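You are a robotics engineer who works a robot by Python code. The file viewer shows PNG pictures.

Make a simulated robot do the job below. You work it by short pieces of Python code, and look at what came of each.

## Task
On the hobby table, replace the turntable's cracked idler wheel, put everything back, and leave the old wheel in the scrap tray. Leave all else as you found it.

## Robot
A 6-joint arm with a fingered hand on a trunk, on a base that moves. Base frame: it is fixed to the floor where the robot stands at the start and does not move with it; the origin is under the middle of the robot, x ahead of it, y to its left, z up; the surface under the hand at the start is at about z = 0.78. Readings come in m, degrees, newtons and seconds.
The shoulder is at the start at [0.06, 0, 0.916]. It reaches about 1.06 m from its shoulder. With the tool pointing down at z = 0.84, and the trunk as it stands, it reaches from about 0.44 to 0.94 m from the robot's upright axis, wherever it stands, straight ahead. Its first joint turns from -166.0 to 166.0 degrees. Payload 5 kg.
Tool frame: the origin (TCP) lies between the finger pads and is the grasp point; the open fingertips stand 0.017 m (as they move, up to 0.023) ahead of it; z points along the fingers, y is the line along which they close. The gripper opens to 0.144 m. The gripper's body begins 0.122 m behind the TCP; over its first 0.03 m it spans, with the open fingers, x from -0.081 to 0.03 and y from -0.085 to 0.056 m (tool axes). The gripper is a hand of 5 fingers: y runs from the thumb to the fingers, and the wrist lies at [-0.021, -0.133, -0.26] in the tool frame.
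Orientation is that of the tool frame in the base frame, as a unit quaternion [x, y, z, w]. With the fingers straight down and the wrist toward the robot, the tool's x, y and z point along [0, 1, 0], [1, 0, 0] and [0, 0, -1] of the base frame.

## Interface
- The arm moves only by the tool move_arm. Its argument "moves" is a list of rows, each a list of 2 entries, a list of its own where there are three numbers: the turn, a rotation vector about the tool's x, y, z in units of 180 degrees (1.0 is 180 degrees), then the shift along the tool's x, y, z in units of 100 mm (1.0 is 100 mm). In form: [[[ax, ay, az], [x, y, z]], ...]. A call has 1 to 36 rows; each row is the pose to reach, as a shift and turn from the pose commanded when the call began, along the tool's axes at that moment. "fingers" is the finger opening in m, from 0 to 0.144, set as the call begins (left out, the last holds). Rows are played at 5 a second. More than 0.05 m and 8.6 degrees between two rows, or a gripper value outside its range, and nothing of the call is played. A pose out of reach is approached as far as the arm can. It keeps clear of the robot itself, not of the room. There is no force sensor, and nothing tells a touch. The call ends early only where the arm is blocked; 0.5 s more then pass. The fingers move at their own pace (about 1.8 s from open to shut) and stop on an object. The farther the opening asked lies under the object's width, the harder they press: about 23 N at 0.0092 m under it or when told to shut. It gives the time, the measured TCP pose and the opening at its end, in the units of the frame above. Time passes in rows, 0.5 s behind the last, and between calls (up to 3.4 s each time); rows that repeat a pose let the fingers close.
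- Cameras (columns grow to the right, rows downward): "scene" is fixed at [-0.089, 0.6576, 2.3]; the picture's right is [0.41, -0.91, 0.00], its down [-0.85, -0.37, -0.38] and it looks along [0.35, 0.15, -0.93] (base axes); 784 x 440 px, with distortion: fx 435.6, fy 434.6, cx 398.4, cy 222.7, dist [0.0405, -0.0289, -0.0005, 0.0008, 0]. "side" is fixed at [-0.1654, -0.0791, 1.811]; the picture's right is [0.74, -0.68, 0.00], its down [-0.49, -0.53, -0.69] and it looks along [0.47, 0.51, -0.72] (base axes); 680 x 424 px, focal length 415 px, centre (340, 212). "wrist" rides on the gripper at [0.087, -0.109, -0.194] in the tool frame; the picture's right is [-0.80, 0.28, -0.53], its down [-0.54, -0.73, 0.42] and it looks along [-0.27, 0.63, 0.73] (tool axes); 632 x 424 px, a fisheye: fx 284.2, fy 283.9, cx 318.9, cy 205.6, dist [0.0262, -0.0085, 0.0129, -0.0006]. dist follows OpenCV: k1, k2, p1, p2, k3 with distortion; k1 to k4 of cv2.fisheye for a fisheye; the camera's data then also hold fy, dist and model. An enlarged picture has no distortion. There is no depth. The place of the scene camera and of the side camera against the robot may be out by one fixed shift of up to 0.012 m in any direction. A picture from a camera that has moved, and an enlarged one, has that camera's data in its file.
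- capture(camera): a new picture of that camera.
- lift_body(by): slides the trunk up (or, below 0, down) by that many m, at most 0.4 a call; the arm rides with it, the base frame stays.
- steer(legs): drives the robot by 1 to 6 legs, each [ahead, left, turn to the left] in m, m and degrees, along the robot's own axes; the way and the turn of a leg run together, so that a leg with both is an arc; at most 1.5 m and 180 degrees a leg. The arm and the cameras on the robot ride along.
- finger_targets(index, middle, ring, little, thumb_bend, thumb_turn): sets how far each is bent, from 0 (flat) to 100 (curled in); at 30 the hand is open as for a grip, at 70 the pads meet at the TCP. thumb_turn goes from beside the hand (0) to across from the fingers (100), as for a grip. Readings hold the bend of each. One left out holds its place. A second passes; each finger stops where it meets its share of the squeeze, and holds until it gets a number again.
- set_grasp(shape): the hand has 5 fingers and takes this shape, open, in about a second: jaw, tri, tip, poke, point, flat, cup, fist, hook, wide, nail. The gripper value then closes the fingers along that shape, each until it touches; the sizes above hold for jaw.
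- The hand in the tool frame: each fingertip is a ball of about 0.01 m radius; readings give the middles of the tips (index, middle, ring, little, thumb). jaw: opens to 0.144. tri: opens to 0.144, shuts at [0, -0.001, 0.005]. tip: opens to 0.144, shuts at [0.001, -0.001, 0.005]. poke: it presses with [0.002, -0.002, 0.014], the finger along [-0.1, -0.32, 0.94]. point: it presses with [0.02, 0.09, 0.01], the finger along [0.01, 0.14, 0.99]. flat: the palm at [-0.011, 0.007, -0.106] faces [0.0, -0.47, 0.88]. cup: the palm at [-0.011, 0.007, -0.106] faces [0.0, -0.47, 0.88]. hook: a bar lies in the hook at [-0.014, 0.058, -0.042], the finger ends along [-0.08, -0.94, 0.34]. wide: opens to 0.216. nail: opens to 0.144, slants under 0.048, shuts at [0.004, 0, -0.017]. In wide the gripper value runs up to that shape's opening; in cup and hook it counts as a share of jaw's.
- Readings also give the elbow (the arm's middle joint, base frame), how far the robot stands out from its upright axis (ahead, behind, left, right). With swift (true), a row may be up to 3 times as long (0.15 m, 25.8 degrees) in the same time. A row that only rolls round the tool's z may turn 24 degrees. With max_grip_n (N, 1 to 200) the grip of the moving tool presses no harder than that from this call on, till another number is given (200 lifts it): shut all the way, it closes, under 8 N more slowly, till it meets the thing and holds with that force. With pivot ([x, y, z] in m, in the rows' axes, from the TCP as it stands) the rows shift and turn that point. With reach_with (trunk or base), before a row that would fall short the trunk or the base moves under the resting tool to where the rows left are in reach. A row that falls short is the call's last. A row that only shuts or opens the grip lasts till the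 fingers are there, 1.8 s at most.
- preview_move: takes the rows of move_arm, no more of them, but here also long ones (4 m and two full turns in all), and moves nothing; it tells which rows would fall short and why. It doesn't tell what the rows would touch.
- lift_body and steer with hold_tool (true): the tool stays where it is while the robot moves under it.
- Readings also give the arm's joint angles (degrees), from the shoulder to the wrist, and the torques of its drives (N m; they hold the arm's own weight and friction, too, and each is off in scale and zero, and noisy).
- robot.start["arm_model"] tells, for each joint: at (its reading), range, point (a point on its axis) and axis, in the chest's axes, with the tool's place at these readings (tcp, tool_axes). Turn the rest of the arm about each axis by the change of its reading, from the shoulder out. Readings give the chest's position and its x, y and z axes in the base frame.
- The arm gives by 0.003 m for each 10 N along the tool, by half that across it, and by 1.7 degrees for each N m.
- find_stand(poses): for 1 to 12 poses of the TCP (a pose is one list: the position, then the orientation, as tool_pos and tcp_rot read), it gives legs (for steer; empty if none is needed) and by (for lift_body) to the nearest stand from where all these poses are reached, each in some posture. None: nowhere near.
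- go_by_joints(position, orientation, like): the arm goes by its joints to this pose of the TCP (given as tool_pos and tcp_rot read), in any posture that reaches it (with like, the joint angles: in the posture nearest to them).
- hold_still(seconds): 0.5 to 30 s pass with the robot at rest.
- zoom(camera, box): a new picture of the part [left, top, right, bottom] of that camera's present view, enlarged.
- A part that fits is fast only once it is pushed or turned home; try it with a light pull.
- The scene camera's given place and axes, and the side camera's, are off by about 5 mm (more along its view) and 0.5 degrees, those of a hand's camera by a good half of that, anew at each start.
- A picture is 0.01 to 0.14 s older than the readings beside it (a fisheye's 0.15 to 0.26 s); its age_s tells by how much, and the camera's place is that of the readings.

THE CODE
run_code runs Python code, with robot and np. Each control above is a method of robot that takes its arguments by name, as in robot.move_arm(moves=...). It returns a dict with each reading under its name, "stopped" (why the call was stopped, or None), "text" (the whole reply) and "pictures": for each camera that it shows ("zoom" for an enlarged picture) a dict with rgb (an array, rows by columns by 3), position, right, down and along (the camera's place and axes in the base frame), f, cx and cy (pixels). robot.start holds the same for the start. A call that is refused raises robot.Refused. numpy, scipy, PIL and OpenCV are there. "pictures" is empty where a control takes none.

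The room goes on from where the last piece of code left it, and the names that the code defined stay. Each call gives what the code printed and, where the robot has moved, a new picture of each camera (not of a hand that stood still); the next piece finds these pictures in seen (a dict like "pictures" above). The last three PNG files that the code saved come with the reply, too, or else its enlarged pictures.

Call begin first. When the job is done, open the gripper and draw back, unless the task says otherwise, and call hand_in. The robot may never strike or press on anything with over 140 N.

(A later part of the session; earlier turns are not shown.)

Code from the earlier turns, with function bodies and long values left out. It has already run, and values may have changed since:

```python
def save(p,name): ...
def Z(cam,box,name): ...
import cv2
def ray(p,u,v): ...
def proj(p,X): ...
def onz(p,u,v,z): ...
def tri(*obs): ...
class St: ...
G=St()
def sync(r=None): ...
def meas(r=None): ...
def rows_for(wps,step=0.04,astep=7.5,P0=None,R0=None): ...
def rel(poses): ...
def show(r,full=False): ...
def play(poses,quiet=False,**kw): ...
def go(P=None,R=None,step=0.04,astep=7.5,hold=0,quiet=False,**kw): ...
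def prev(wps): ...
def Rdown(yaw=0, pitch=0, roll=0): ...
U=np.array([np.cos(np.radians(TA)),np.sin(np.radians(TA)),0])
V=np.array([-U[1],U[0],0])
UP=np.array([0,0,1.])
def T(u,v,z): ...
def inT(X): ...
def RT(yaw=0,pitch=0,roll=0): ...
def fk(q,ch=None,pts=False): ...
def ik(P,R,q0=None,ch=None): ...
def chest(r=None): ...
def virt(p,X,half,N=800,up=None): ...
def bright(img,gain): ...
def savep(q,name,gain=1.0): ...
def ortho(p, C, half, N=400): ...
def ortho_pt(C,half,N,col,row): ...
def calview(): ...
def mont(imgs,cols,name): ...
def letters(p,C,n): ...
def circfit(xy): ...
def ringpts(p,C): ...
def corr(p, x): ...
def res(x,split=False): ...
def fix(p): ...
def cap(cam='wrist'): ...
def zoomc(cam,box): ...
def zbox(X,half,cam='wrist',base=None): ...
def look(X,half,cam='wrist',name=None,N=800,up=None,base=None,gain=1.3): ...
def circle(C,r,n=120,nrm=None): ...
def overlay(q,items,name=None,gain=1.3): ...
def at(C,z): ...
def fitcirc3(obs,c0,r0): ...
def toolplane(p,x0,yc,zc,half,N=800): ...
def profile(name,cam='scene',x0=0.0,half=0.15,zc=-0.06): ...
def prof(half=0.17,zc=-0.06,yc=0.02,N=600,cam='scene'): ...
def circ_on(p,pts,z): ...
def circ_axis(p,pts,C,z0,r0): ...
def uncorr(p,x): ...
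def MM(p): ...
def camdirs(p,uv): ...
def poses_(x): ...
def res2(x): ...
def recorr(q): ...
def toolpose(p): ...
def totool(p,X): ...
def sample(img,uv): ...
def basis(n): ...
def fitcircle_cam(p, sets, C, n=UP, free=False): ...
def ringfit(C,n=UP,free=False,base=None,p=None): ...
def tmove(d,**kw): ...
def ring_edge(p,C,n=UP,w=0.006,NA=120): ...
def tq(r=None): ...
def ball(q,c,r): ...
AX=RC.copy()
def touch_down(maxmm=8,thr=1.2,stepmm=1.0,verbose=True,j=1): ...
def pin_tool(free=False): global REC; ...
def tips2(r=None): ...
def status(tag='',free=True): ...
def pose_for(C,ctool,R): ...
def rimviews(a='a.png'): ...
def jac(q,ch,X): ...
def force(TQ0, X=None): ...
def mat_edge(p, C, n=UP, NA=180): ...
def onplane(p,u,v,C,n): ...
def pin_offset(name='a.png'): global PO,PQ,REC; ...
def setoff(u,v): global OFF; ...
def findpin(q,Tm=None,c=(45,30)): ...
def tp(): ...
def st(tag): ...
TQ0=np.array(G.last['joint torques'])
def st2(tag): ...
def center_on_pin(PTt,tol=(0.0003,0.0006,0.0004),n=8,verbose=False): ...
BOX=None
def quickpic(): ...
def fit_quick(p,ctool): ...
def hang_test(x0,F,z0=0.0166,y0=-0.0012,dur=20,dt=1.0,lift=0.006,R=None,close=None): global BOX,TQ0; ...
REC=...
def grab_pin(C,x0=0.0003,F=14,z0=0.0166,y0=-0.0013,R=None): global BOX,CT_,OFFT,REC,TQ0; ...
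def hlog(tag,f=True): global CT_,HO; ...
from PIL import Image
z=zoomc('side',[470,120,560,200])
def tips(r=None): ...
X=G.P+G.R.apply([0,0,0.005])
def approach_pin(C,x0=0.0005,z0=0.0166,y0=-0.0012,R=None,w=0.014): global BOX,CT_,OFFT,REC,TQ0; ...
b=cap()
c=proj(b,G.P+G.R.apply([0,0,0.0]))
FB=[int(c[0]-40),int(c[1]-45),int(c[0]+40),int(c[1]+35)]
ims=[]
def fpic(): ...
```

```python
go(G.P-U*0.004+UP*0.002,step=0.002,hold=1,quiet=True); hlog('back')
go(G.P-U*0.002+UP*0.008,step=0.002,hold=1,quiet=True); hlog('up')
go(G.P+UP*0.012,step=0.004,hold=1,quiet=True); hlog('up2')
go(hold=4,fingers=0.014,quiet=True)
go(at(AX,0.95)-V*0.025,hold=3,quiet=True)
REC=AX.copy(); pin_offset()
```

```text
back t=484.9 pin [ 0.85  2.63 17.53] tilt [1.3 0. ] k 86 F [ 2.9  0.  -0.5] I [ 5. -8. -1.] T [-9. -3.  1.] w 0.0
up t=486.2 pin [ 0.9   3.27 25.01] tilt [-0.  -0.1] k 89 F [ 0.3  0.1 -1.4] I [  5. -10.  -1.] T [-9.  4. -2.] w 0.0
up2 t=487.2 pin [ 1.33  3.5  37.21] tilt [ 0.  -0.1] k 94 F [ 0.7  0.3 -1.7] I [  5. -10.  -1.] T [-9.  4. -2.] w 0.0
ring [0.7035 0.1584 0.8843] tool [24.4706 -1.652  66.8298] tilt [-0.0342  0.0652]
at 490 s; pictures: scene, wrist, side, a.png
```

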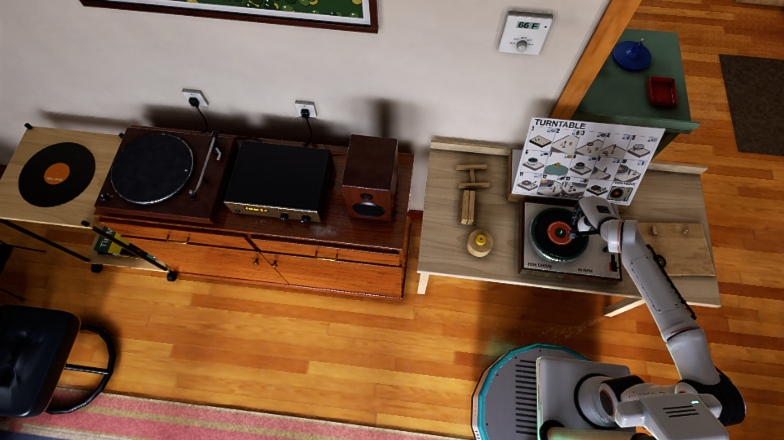

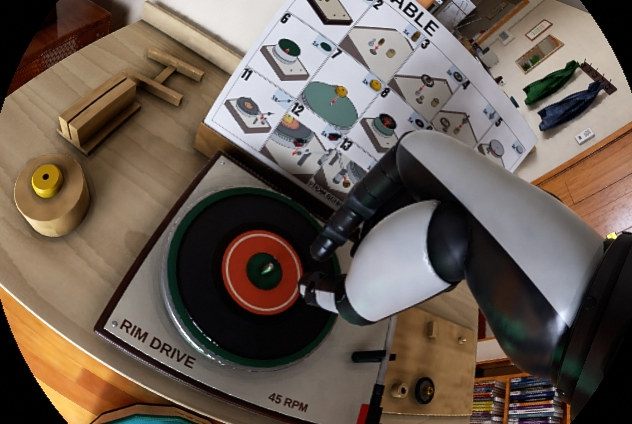

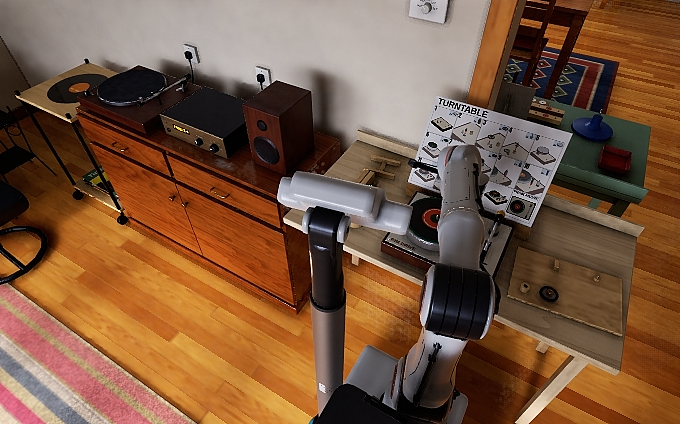

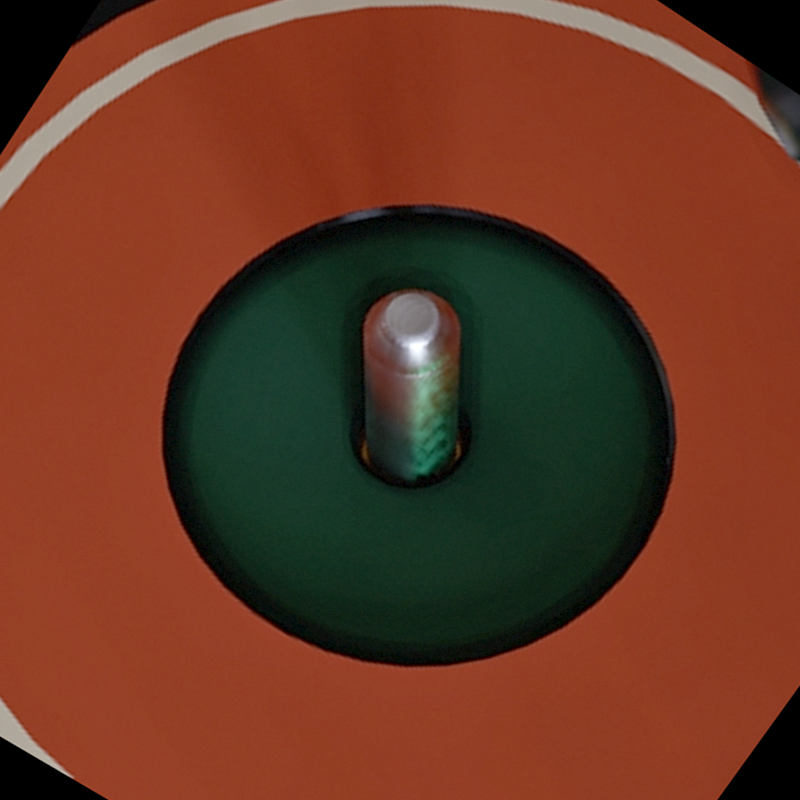

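```python
setoff(410,316)
o=approach_pin(AX,x0=0.0005,z0=0.0166,y0=-0.0012,w=0.012)
ims=[fpic()]; hlog('open')
go(hold=5,fingers=0.0,max_grip_n=3,quiet=True); hlog('F3'); ims.append(fpic())
G.last=robot.hold_still(seconds=1.5); hlog('F3 wait')
for F in (6,9):
    go(hold=5,fingers=0.0,max_grip_n=F,quiet=True); hlog(f'F{F}'); ims.append(fpic())
mont([bright(i,2.0) for i in ims],2,'a.png')
```

```text
pin-ring mm [0.4912 0.485  0.    ]
start [ 0.26 -1.45 16.52]
open t=493.1 pin [ 0.29 -1.53 16.38] tilt [ 0. -0.] k 87 F [0. 0. 0.] I [ 1. 16.  6.] T [  0. -17.   4.] w 0.0123
F3 t=494.5 pin [ 0.18 -1.65 16.48] tilt [ 0.1 -0. ] k 86 F [-0.7 -0.   0.9] I [ 2. 10.  6.] T [ -1. -12.   4.] w 0.0017
F3 wait t=496.0 pin [ 0.25 -1.61 16.18] tilt [ 0.  -0.1] k 86 F [-0.6 -0.2  1.1] I [ 2. 10.  6.] T [ -1. -12.   4.] w 0.0017
F6 t=497.3 pin [ 0.34 -1.59 16.19] tilt [-0.  -0.1] k 86 F [-0.7  0.3  1.2] I [ 2. 10.  6.] T [ -1. -12.   4.] w 0.0017
F9 t=498.6 pin [ 0.35 -1.53 16.19] tilt [ 0.1 -0. ] k 85 F [-0.1  0.5  0.9] I [ 1. 10.  6.] T [  0. -12.   4.] w 0.0006
at 499 s; pictures: scene, wrist, side, a.png
```

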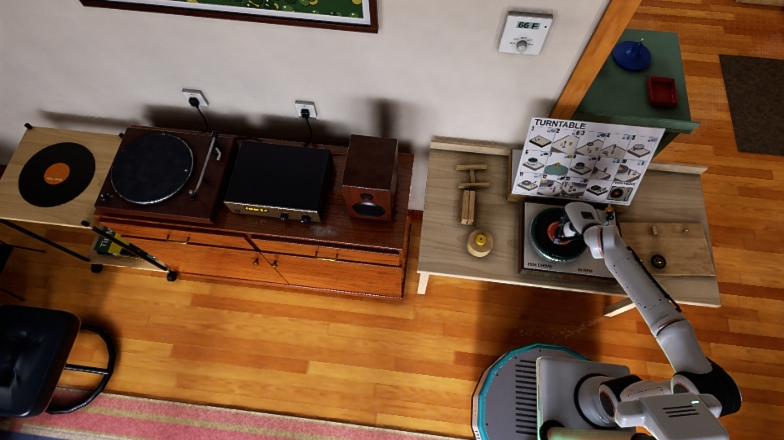

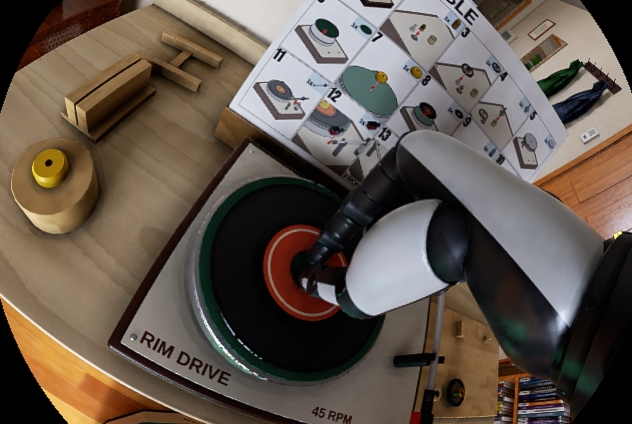

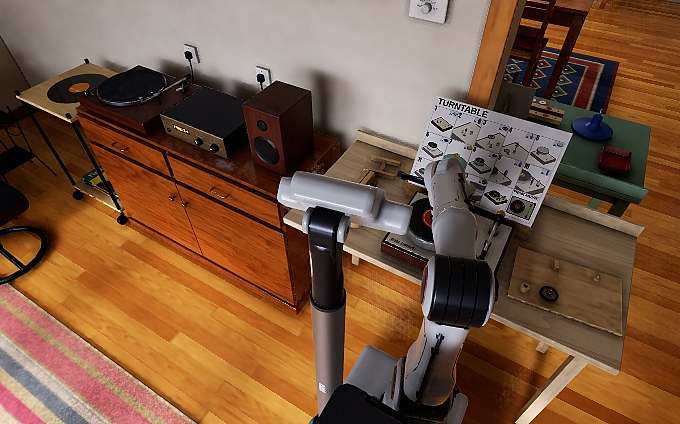

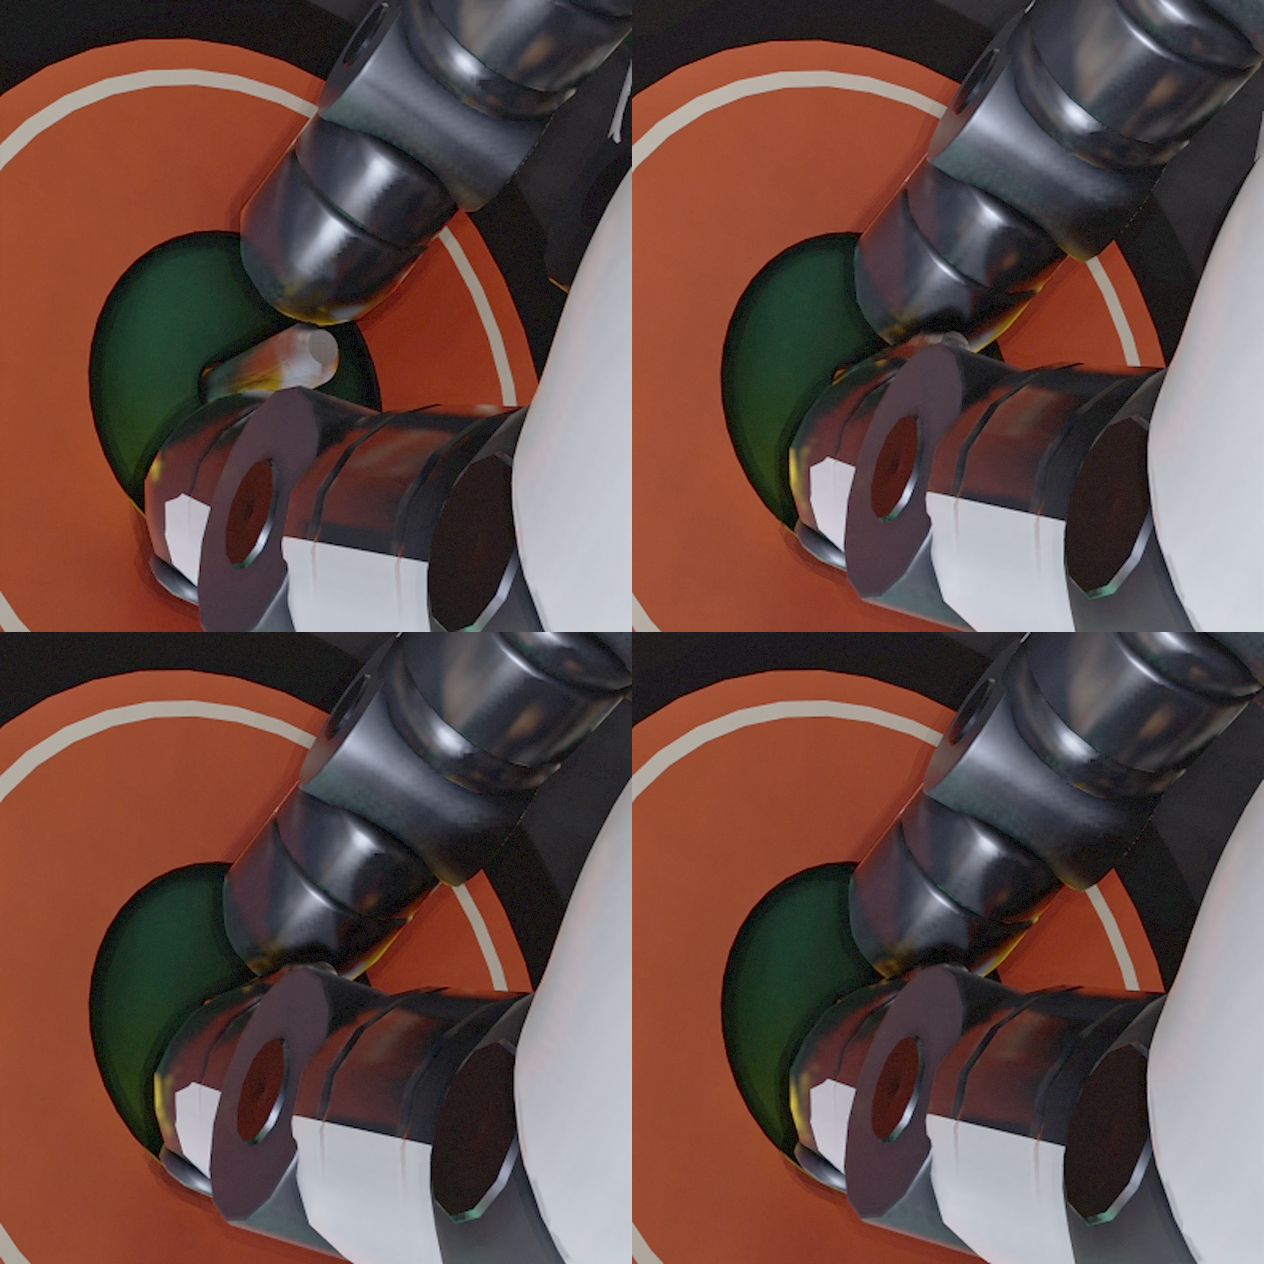

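```python
Pg=G.P.copy()
ims=[]
for i in range(5):
    go(G.P+UP*0.001,hold=1,quiet=True); p=hlog(f'up{i+1}')
    if i in (1,4): ims.append(fpic())
    if p[2]>0.0190: break
ims.append(fpic())
mont([bright(i,2.0) for i in ims],2,'a.png')
```

```text
up1 t=499.1 pin [ 0.34 -1.53 16.23] tilt [ 0.1 -0.1] k 85 F [-0.3  0.   2.7] I [ 1. 10.  6.] T [  0. -12.   4.] w 0.0006
up2 t=499.6 pin [ 0.44 -1.46 16.43] tilt [ 0. -0.] k 86 F [-1.2  1.2  3.6] I [ 1. 11.  6.] T [  0. -12.   4.] w 0.0006
up3 t=500.2 pin [ 0.21 -1.31 16.85] tilt [ 0.1 -0. ] k 86 F [-0.4  0.2  6.9] I [ 1. 10.  6.] T [  0. -13.   4.] w 0.0
up4 t=500.7 pin [ 0.33 -1.76 17.36] tilt [0.2 0.1] k 87 F [-1.3 -0.4 10.9] I [ 1. 10.  6.] T [  1. -13.   4.] w 0.0
up5 t=501.4 pin [ 0.17 -1.68 18.05] tilt [ 0.7 -0.2] k 86 F [-2.7 -0.7 12.6] I [ 2. 12.  6.] T [  1. -13.   4.] w 0.0
at 501 s; pictures: scene, wrist, side, a.png
```

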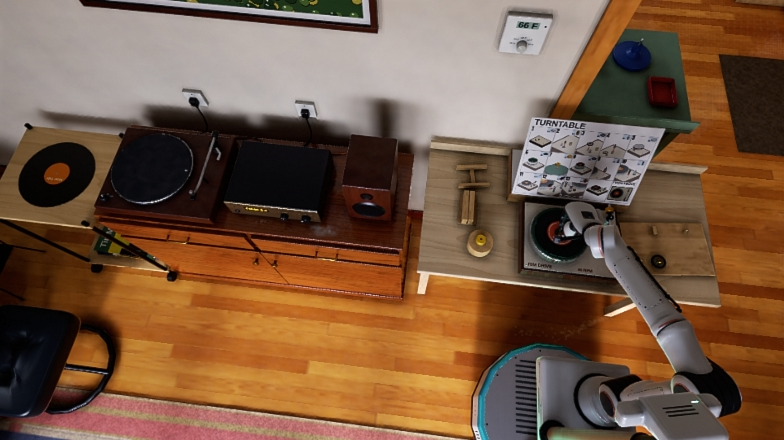

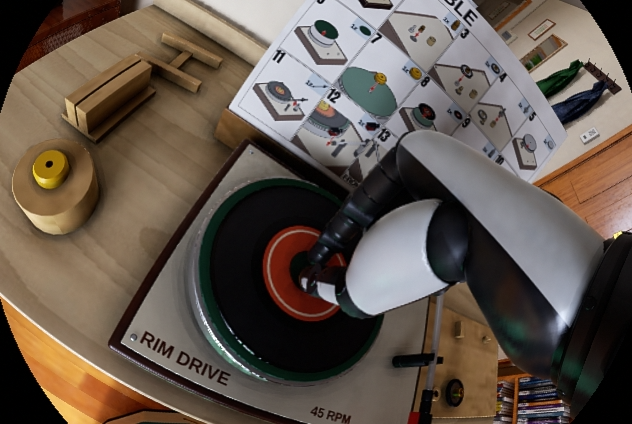

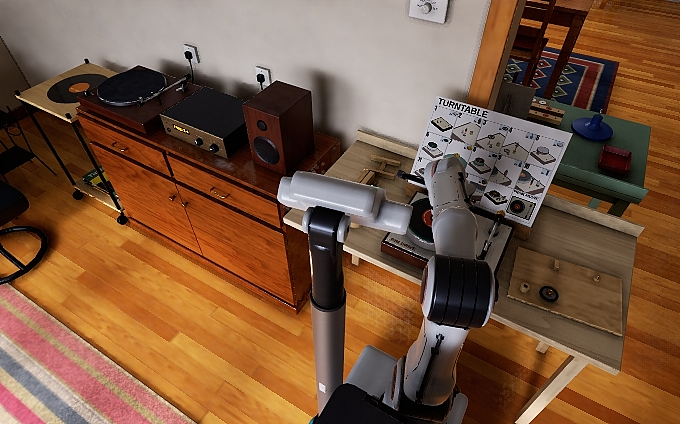

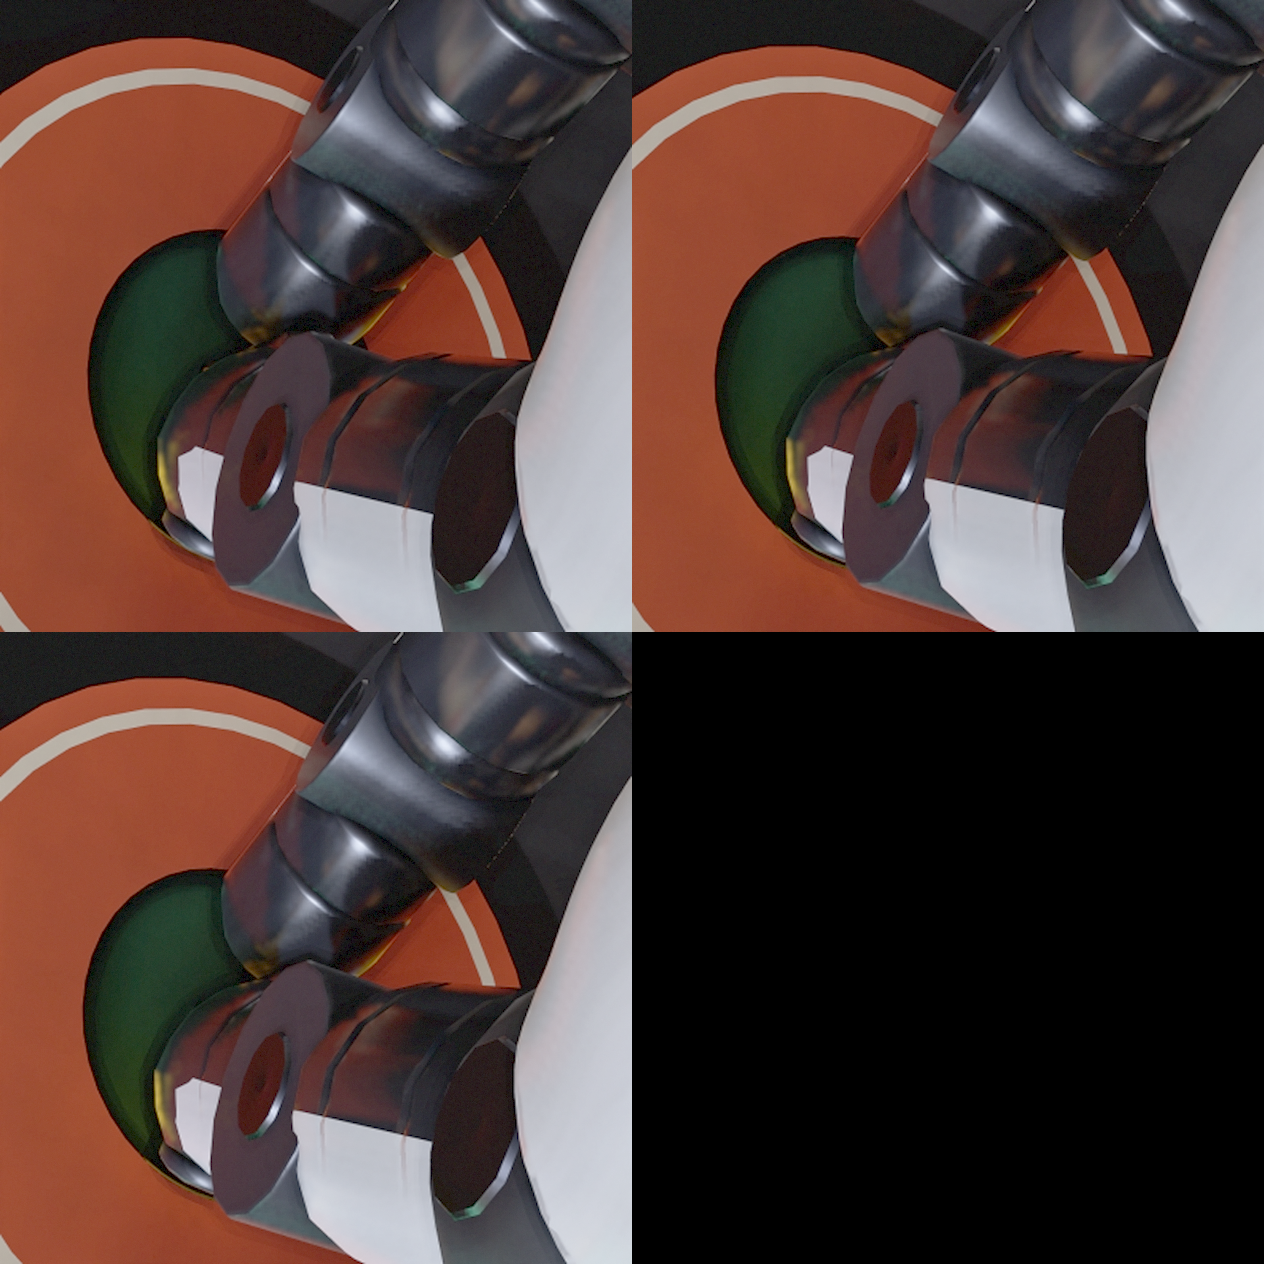

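```python
for i in range(2):
    G.last=robot.hold_still(seconds=1.0); p=hlog('hold')
for i in range(2):
    go(G.P+UP*0.001,hold=1,quiet=True); p=hlog(f'up{i+6}')
for i in range(5):
    G.last=robot.hold_still(seconds=1.0); p=hlog('hold')
    if p[2]>0.021: break
print(inT(HO['c']),G.P[2]-Pg[2])
Image.fromarray(bright(fpic(),2.0)).save('a.png')
```

```text
hold t=502.4 pin [ 0.08 -1.7  18.69] tilt [ 0.8 -0.4] k 86 F [-0.9 -0.2 10.2] I [ 2. 10.  6.] T [  1. -13.   4.] w 0.0
hold t=503.4 pin [ 0.07 -1.67 18.73] tilt [ 0.7 -0.4] k 86 F [-0.9 -0.3  9.9] I [ 2. 10.  6.] T [  1. -13.   4.] w 0.0
up6 t=504.0 pin [-0.44 -1.57 19.29] tilt [0.5 0.6] k 86 F [-1.4 -1.3 10.4] I [ 2. 10.  6.] T [  1. -12.   4.] w 0.0
up7 t=504.9 pin [-1.59 -2.1  26.38] tilt [ 0.1 -0.3] k 87 F [ 0.8 -2.6 -4.7] I [2. 6. 4.] T [ 2. -9.  3.] w 0.0024
hold t=505.9 pin [-1.73 -2.1  26.64] tilt [ 0.1 -0.3] k 87 F [ 1.2 -2.8 -5. ] I [2. 6. 5.] T [ 2. -9.  3.] w 0.0022
[0.7037 0.1599 0.8833] 0.007000000000000006
at 506 s; pictures: scene, wrist, side, a.png
```

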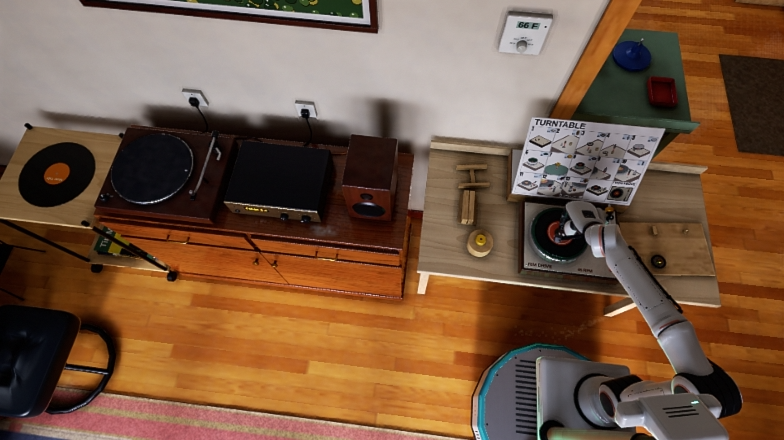

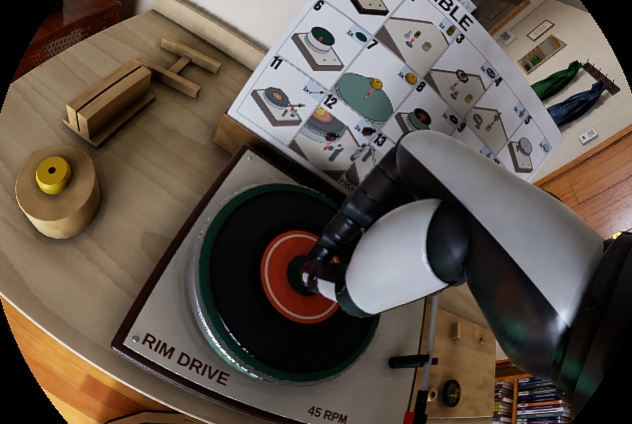

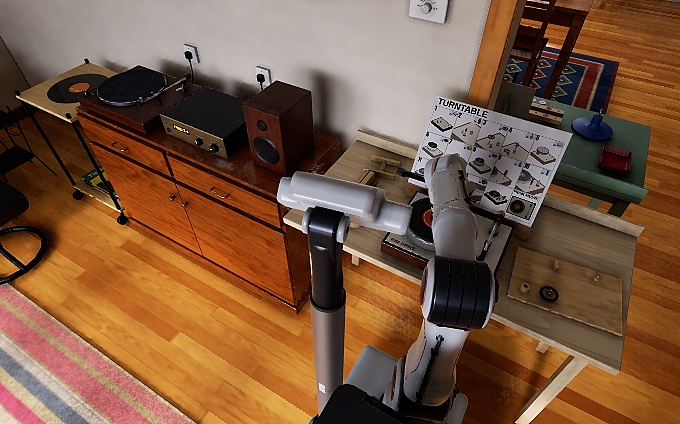

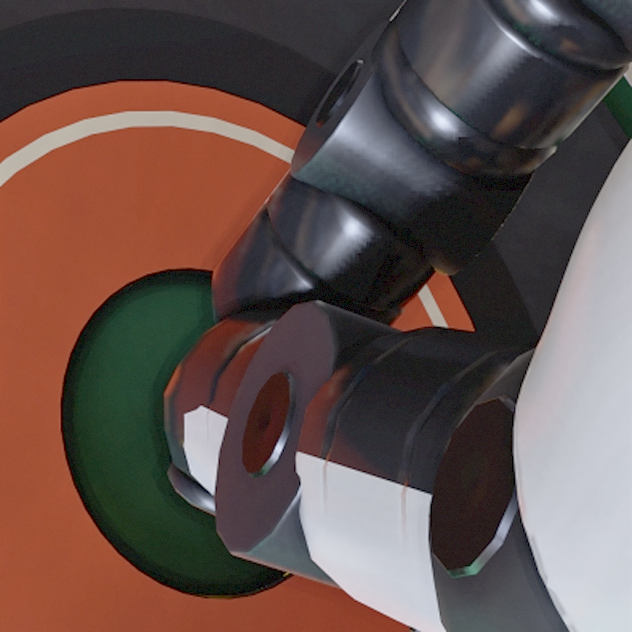

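```python
go(G.P+UP*0.008,step=0.004,hold=1,quiet=True)
go(hold=4,fingers=0.012,max_grip_n=200,quiet=True)
o=approach_pin(AX,x0=0.0005,z0=0.0164,y0=-0.0012,w=0.012)
ims=[]; hlog('open')
for F in (3,9,12,15):
    go(hold=4,fingers=0.0,max_grip_n=F,quiet=True); hlog(f'F{F}'); ims.append(fpic())
mont([bright(i,2.0) for i in ims],2,'a.png')
```

```text
start [ 0.28 -0.73 16.2 ]
open t=511.6 pin [ 0.29 -0.56 16.47] tilt [ 0.  -0.1] k 88 F [0. 0. 0.] I [ 1. 15.  6.] T [ -0. -17.   5.] w 0.0114
F3 t=513.2 pin [ 0.33 -0.89 16.81] tilt [ 0. -0.] k 86 F [-1.5  0.1 -0.9] I [ 2. 12.  6.] T [  0. -12.   4.] w 0.0017
F9 t=514.3 pin [ 0.39 -0.68 16.59] tilt [-0. -0.] k 86 F [-1.1  0.1  0.1] I [ 2. 12.  6.] T [  0. -12.   4.] w 0.0027
F12 t=515.4 pin [ 0.39 -0.77 16.51] tilt [0. 0.] k 87 F [-0.9  0.4 -0.2] I [ 2. 10.  6.] T [ -0. -12.   5.] w 0.0027
F15 t=516.5 pin [ 0.31 -0.79 16.52] tilt [ 0. -0.] k 86 F [-1.3 -0.1  0.1] I [ 2. 10.  6.] T [ -0. -12.   5.] w 0.0019
at 517 s; pictures: scene, wrist, side, a.png
```

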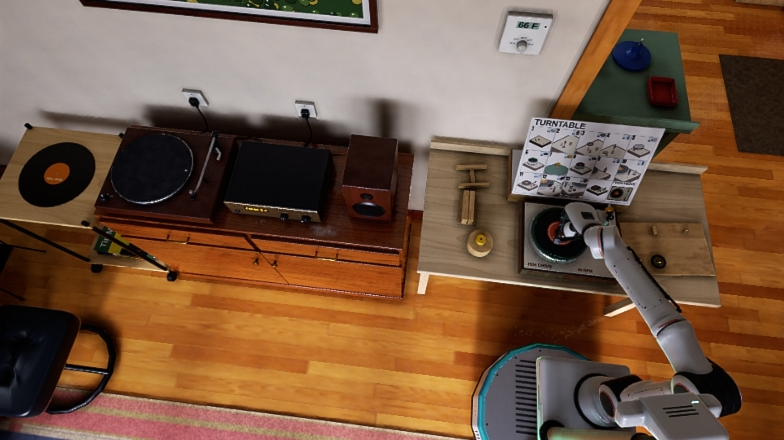

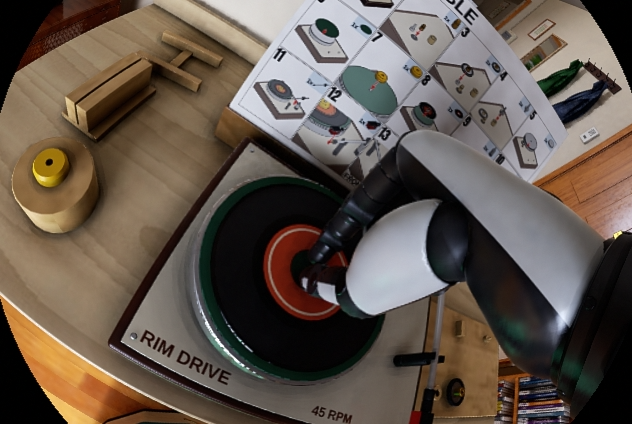

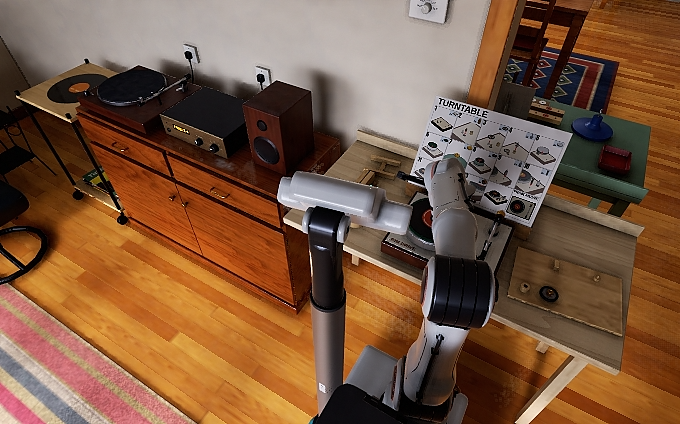

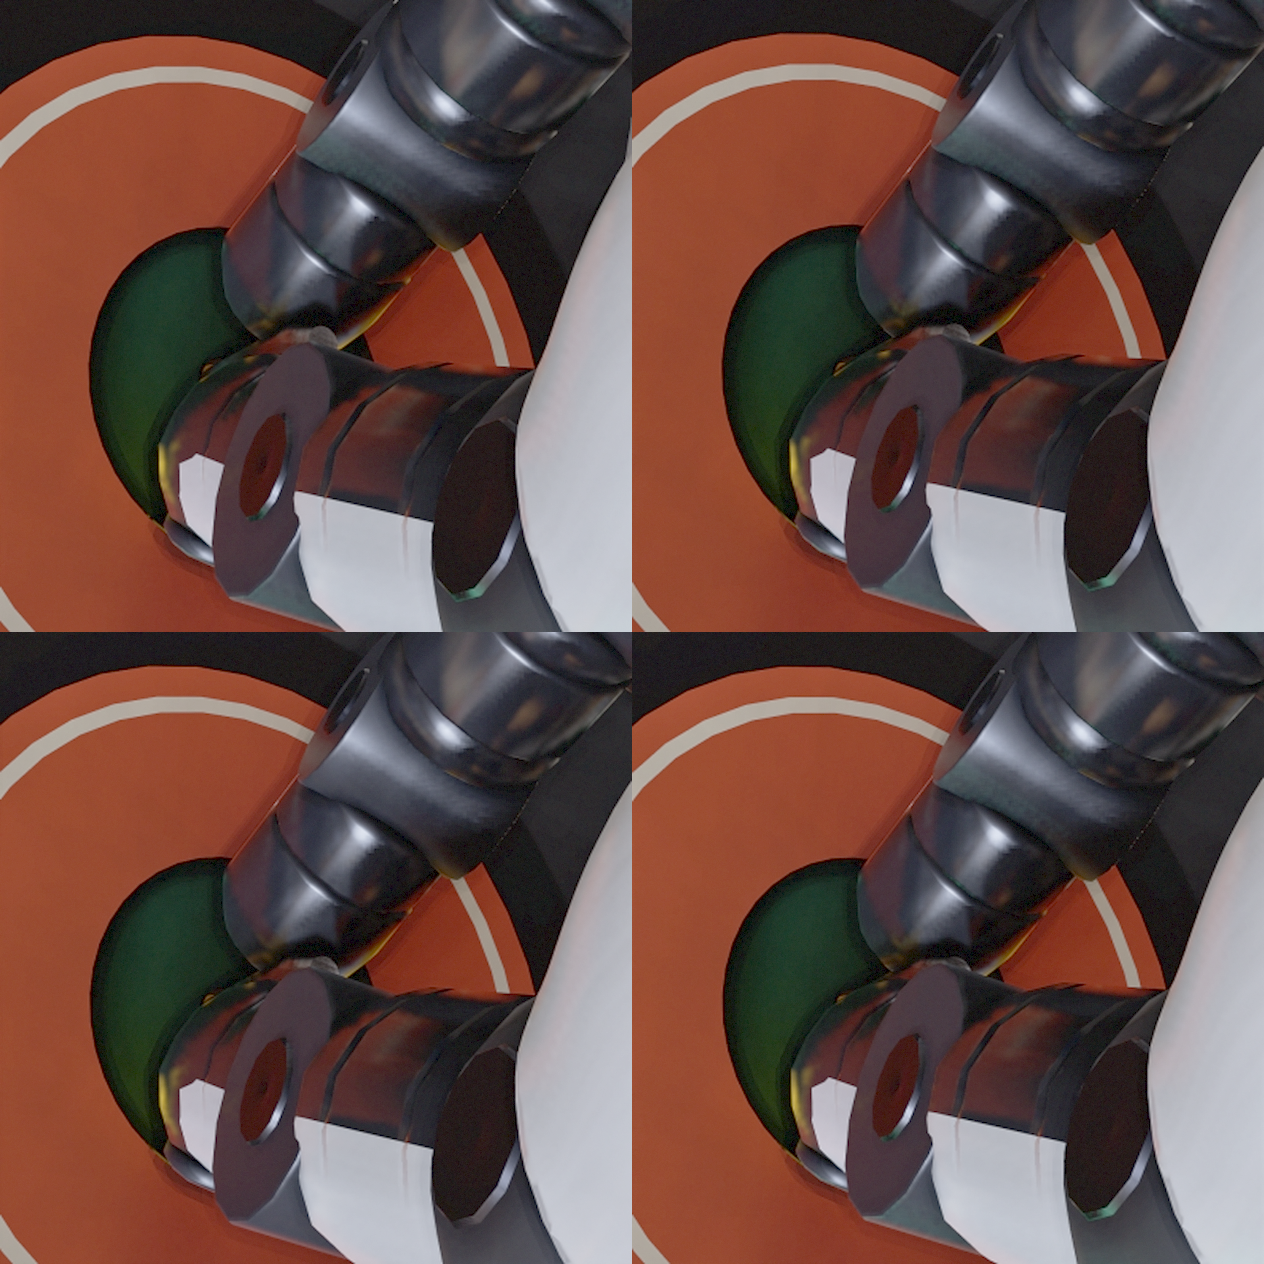

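```python
Pg=G.P.copy()
ok=True
for i in range(7):
    go(G.P+UP*0.001,hold=1,quiet=True); p=hlog(f'up{i+1}')
    if p[2]>0.0186: ok=False;break
if ok:
  for i in range(5):
    G.last=robot.hold_still(seconds=1.5); p=hlog('hold')
    if p[2]>0.0186: break
print(inT(HO['c']),G.P[2]-Pg[2])
Image.fromarray(bright(fpic(),2.0)).save('a.png')
```

```text
up1 t=517.0 pin [ 0.31 -0.78 16.54] tilt [ 0. -0.] k 86 F [-0.8 -0.4  1.8] I [ 2. 10.  6.] T [ -0. -12.   5.] w 0.0019
up2 t=518.3 pin [ 0.42 -0.72 17.43] tilt [-0.1 -0.1] k 86 F [-1.4 -0.9  7.1] I [ 2. 10.  6.] T [ -0. -12.   5.] w 0.002
up3 t=518.9 pin [ 0.22 -0.92 17.09] tilt [-0.1 -0.3] k 86 F [-1.4 -0.6 10.9] I [ 2. 10.  6.] T [ -0. -12.   5.] w 0.0024
up4 t=519.4 pin [ 0.18 -0.86 17.35] tilt [ 0.1 -0.5] k 87 F [-1.2 -0.1 11.8] I [ 2. 10.  6.] T [ -0. -12.   5.] w 0.0022
up5 t=519.9 pin [ 0.2  -0.82 17.45] tilt [ 0.1 -0.6] k 87 F [-1.  -0.6 11.1] I [ 2. 10.  6.] T [ -0. -12.   5.] w 0.0022
up6 t=520.4 pin [ 0.18 -0.84 17.46] tilt [ 0.2 -0.6] k 87 F [-2.1 -0.8 12.4] I [ 2. 10.  6.] T [ -0. -12.   5.] w 0.0022
up7 t=520.9 pin [ 0.16 -0.86 17.45] tilt [ 0.3 -0.6] k 86 F [-2.9 -0.7 13.5] I [ 2. 10.  6.] T [ -0. -12.   5.] w 0.0022
hold t=522.4 pin [ 0.17 -0.86 17.46] tilt [ 0.3 -0.7] k 86 F [-1.2 -0.  11.5] I [ 2. 10.  6.] T [ -0. -12.   5.] w 0.0022
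hold t=523.9 pin [ 0.16 -0.86 17.47] tilt [ 0.2 -0.7] k 86 F [-1.1 -0.3 11.3] I [ 2. 10.  6.] T [ -0. -12.   5.] w 0.0022
hold t=525.4 pin [ 0.16 -0.86 17.47] tilt [ 0.3 -0.7] k 86 F [-1.6 -0.4 11.9] I [ 2. 10.  6.] T [ -0. -12.   5.] w 0.0022
hold t=526.9 pin [ 0.16 -0.86 17.47] tilt [ 0.3 -0.7] k 86 F [-1.1 -0.5 11.4] I [ 2. 10.  6.] T [ -0. -12.   5.] w 0.0022
hold t=528.4 pin [ 0.29 -0.85 17.34] tilt [ 0.3 -0.4] k 86 F [-1.6 -0.4 11.9] I [ 2. 10.  6.] T [ -0. -12.   5.] w 0.003
[0.7033 0.1584 0.8875] 0.007000000000000006
at 528 s; pictures: scene, wrist, side, a.png
```

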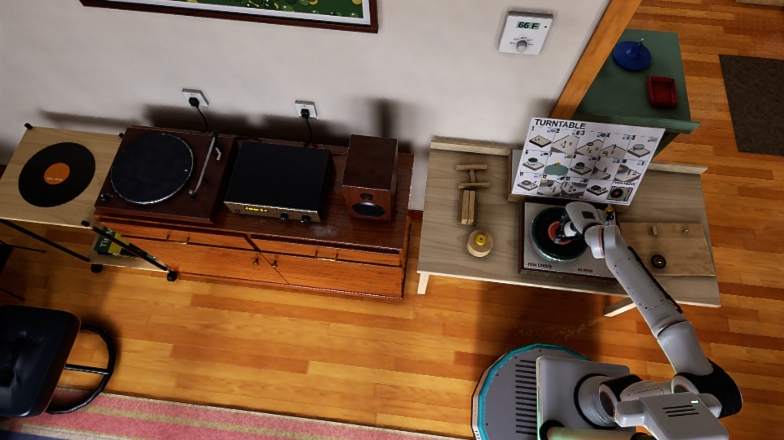

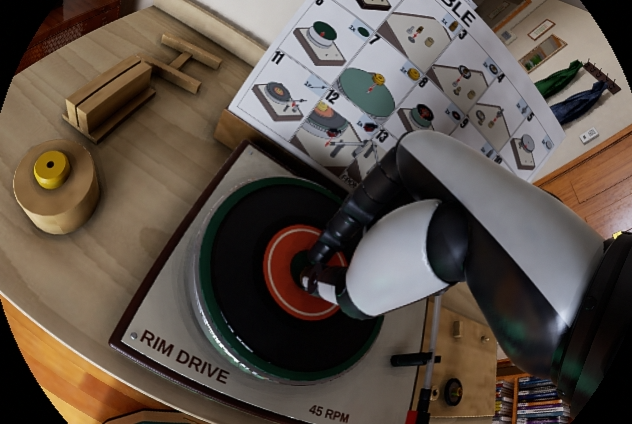

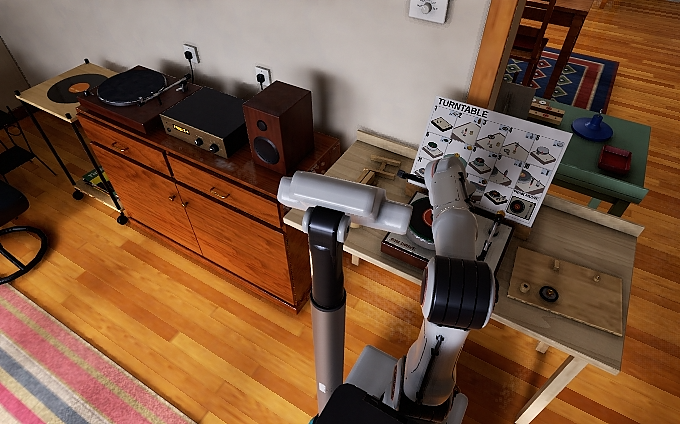

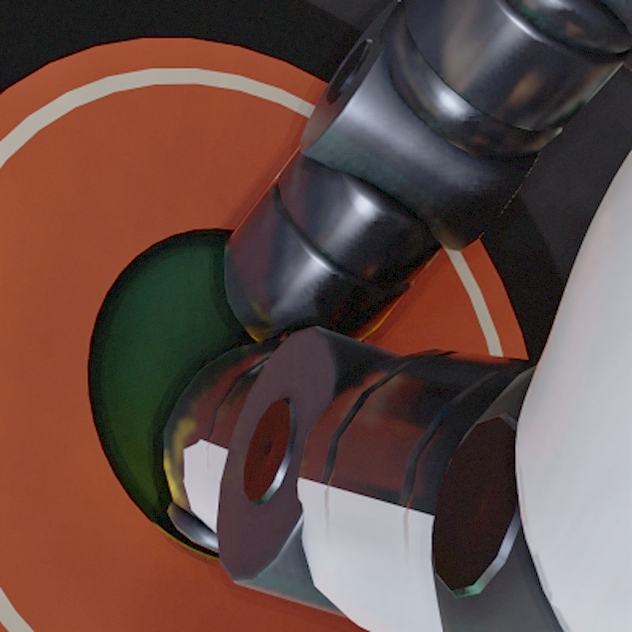

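```python
ref=fpic()
def gray(a): return cv2.GaussianBlur(cv2.cvtColor(a,cv2.COLOR_RGB2GRAY).astype(np.float32),(0,0),1.5)
TPL={'T':(gray(ref)[395:560,180:400],(180,395)),'I':(gray(ref)[30:220,310:480],(310,30))}
def ftrack():
    g=gray(fpic()); out={}
    for k,(t,(x,y)) in TPL.items():
        m=cv2.matchTemplate(g,t,cv2.TM_CCOEFF_NORMED); _,mx,_,l=cv2.minMaxLoc(m); out[k]=(l[0]-x,l[1]-y,round(mx,2))
    return out
def hl(tag):
    p=hlog(tag); print('    ',ftrack()); return p
for i in range(6):
    G.last=robot.hold_still(seconds=4); p=hl('hold')
    if p[2]>0.0186: break
if p[2]<0.0186:
    P0=G.P.copy()
    for k in range(2):
        play([(P0+UP*0.004,G.R),(P0,G.R),(P0+UP*0.004,G.R),(P0,G.R),(P0,G.R)],quiet=True); p=hl('bob')
        if p[2]>0.0186: break
Image.fromarray(bright(fpic(),2.0)).save('a.png')
```

```text
hold t=532.4 pin [ 0.3  -0.86 17.32] tilt [ 0.3 -0.4] k 86 F [-1.5 -0.3 11.7] I [ 2. 10.  6.] T [ -0. -12.   5.] w 0.003
     {'T': (0, 0, 1.0), 'I': (0, 0, 1.0)}
hold t=536.4 pin [ 0.3  -0.86 17.31] tilt [ 0.3 -0.4] k 86 F [-1.3 -0.3 11.6] I [ 2. 10.  6.] T [ -0. -12.   5.] w 0.003
     {'T': (0, 0, 1.0), 'I': (0, 0, 1.0)}
hold t=540.4 pin [ 0.28 -0.87 17.38] tilt [ 0.3 -0.5] k 86 F [-1.7 -0.6 11.8] I [ 2. 10.  6.] T [ -0. -12.   5.] w 0.0027
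     {'T': (0, 0, 1.0), 'I': (0, 0, 1.0)}
hold t=544.4 pin [ 0.28 -0.89 17.35] tilt [ 0.3 -0.5] k 86 F [-1.8 -0.4 11.9] I [ 2. 10.  6.] T [ -0. -12.   5.] w 0.0027
     {'T': (0, 0, 1.0), 'I': (0, 0, 1.0)}
hold t=548.4 pin [ 0.28 -0.89 17.37] tilt [ 0.3 -0.5] k 87 F [-1.6 -0.5 11.9] I [ 2. 10.  6.] T [ -0. -12.   5.] w 0.0027
     {'T': (0, 0, 1.0), 'I': (0, 0, 1.0)}
hold t=552.4 pin [ 0.28 -0.9  17.36] tilt [ 0.3 -0.5] k 86 F [-1.7 -0.6 11.7] I [ 2. 10.  6.] T [ -0. -12.   5.] w 0.0027
     {'T': (0, 0, 1.0), 'I': (0, 0, 1.0)}
bob t=553.6 pin [ 0.26 -0.89 17.45] tilt [ 0.2 -0.5] k 87 F [-0.7 -0.4 11.1] I [ 2. 10.  6.] T [ -0. -12.   5.] w 0.0027
     {'T': (0, 0, 1.0), 'I': (0, 0, 1.0)}
bob t=554.8 pin [ 0.23 -0.9  17.56] tilt [ 0.3 -0.6] k 87 F [-1.7 -0.7 11.9] I [ 2. 10.  6.] T [ -0. -12.   5.] w 0.0027
     {'T': (0, 0, 1.0), 'I': (0, 0, 1.0)}
at 555 s; pictures: scene, wrist, side, a.png
```

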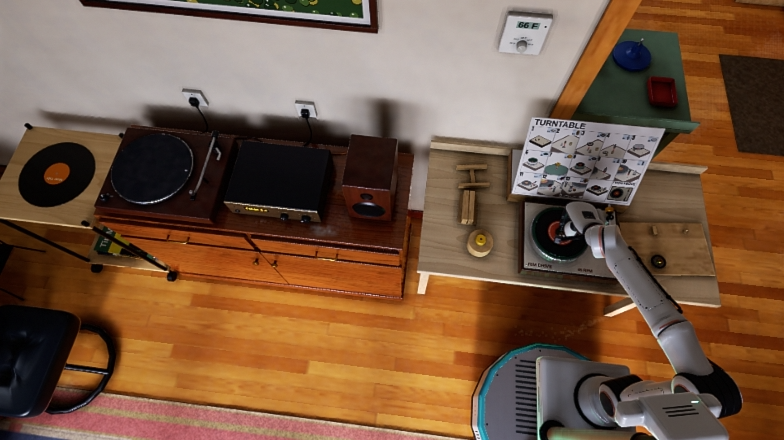

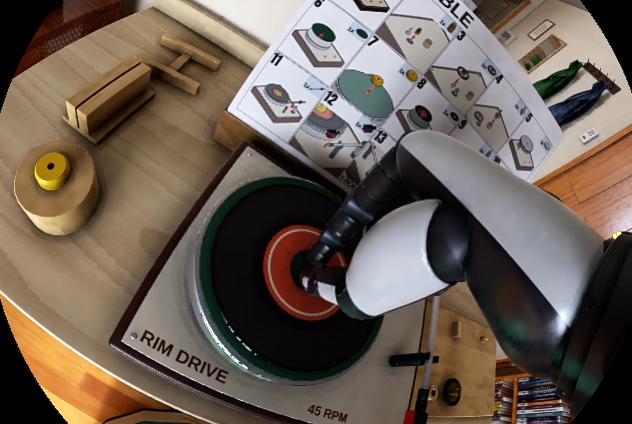

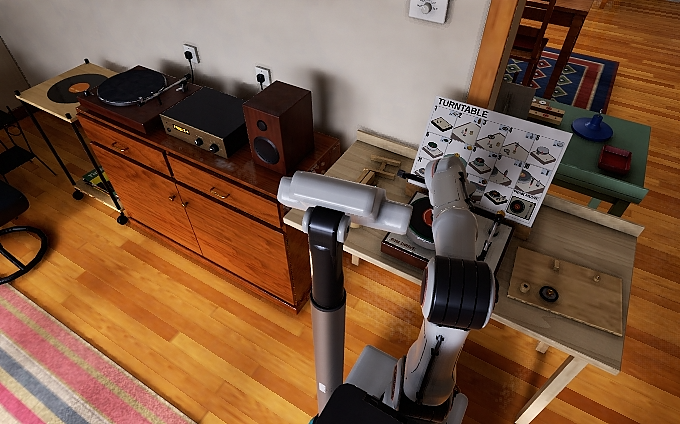

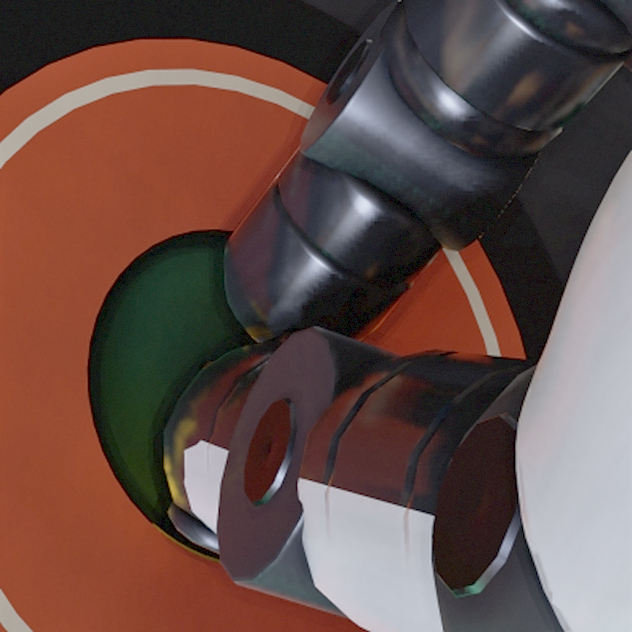

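```python
P0=G.P.copy()
def bob(n=3,a=0.004):
    play([(P0+UP*a,G.R),(P0,G.R)]*n+[(P0,G.R)]*2,quiet=True); return hl('bob')
for k in range(3):
    p=bob()
    if p[2]>0.0186: break
if p[2]<0.0186:
    go(hold=5,fingers=0.0,max_grip_n=18,quiet=True); p=hl('F18')
    for k in range(3):
        p=bob()
        if p[2]>0.0186: break
Image.fromarray(bright(fpic(),2.0)).save('a.png')
```

```text
bob t=556.4 pin [-0.25 -1.04 18.21] tilt [ 0.1 -1.8] k 87 F [-2.4 -0.9 12.3] I [ 3. 10.  5.] T [ -0. -12.   4.] w 0.0035
     {'T': (8, 10, 0.98), 'I': (-1, 2, 0.99)}
bob t=558.5 pin [-0.29 -0.99 18.91] tilt [-0.  -1.9] k 88 F [-2.2 -0.8 13. ] I [ 2. 10.  5.] T [  0. -12.   4.] w 0.0032
     {'T': (0, 2, 0.99), 'I': (-5, -1, 0.99)}
at 559 s; pictures: scene, wrist, side, a.png
```

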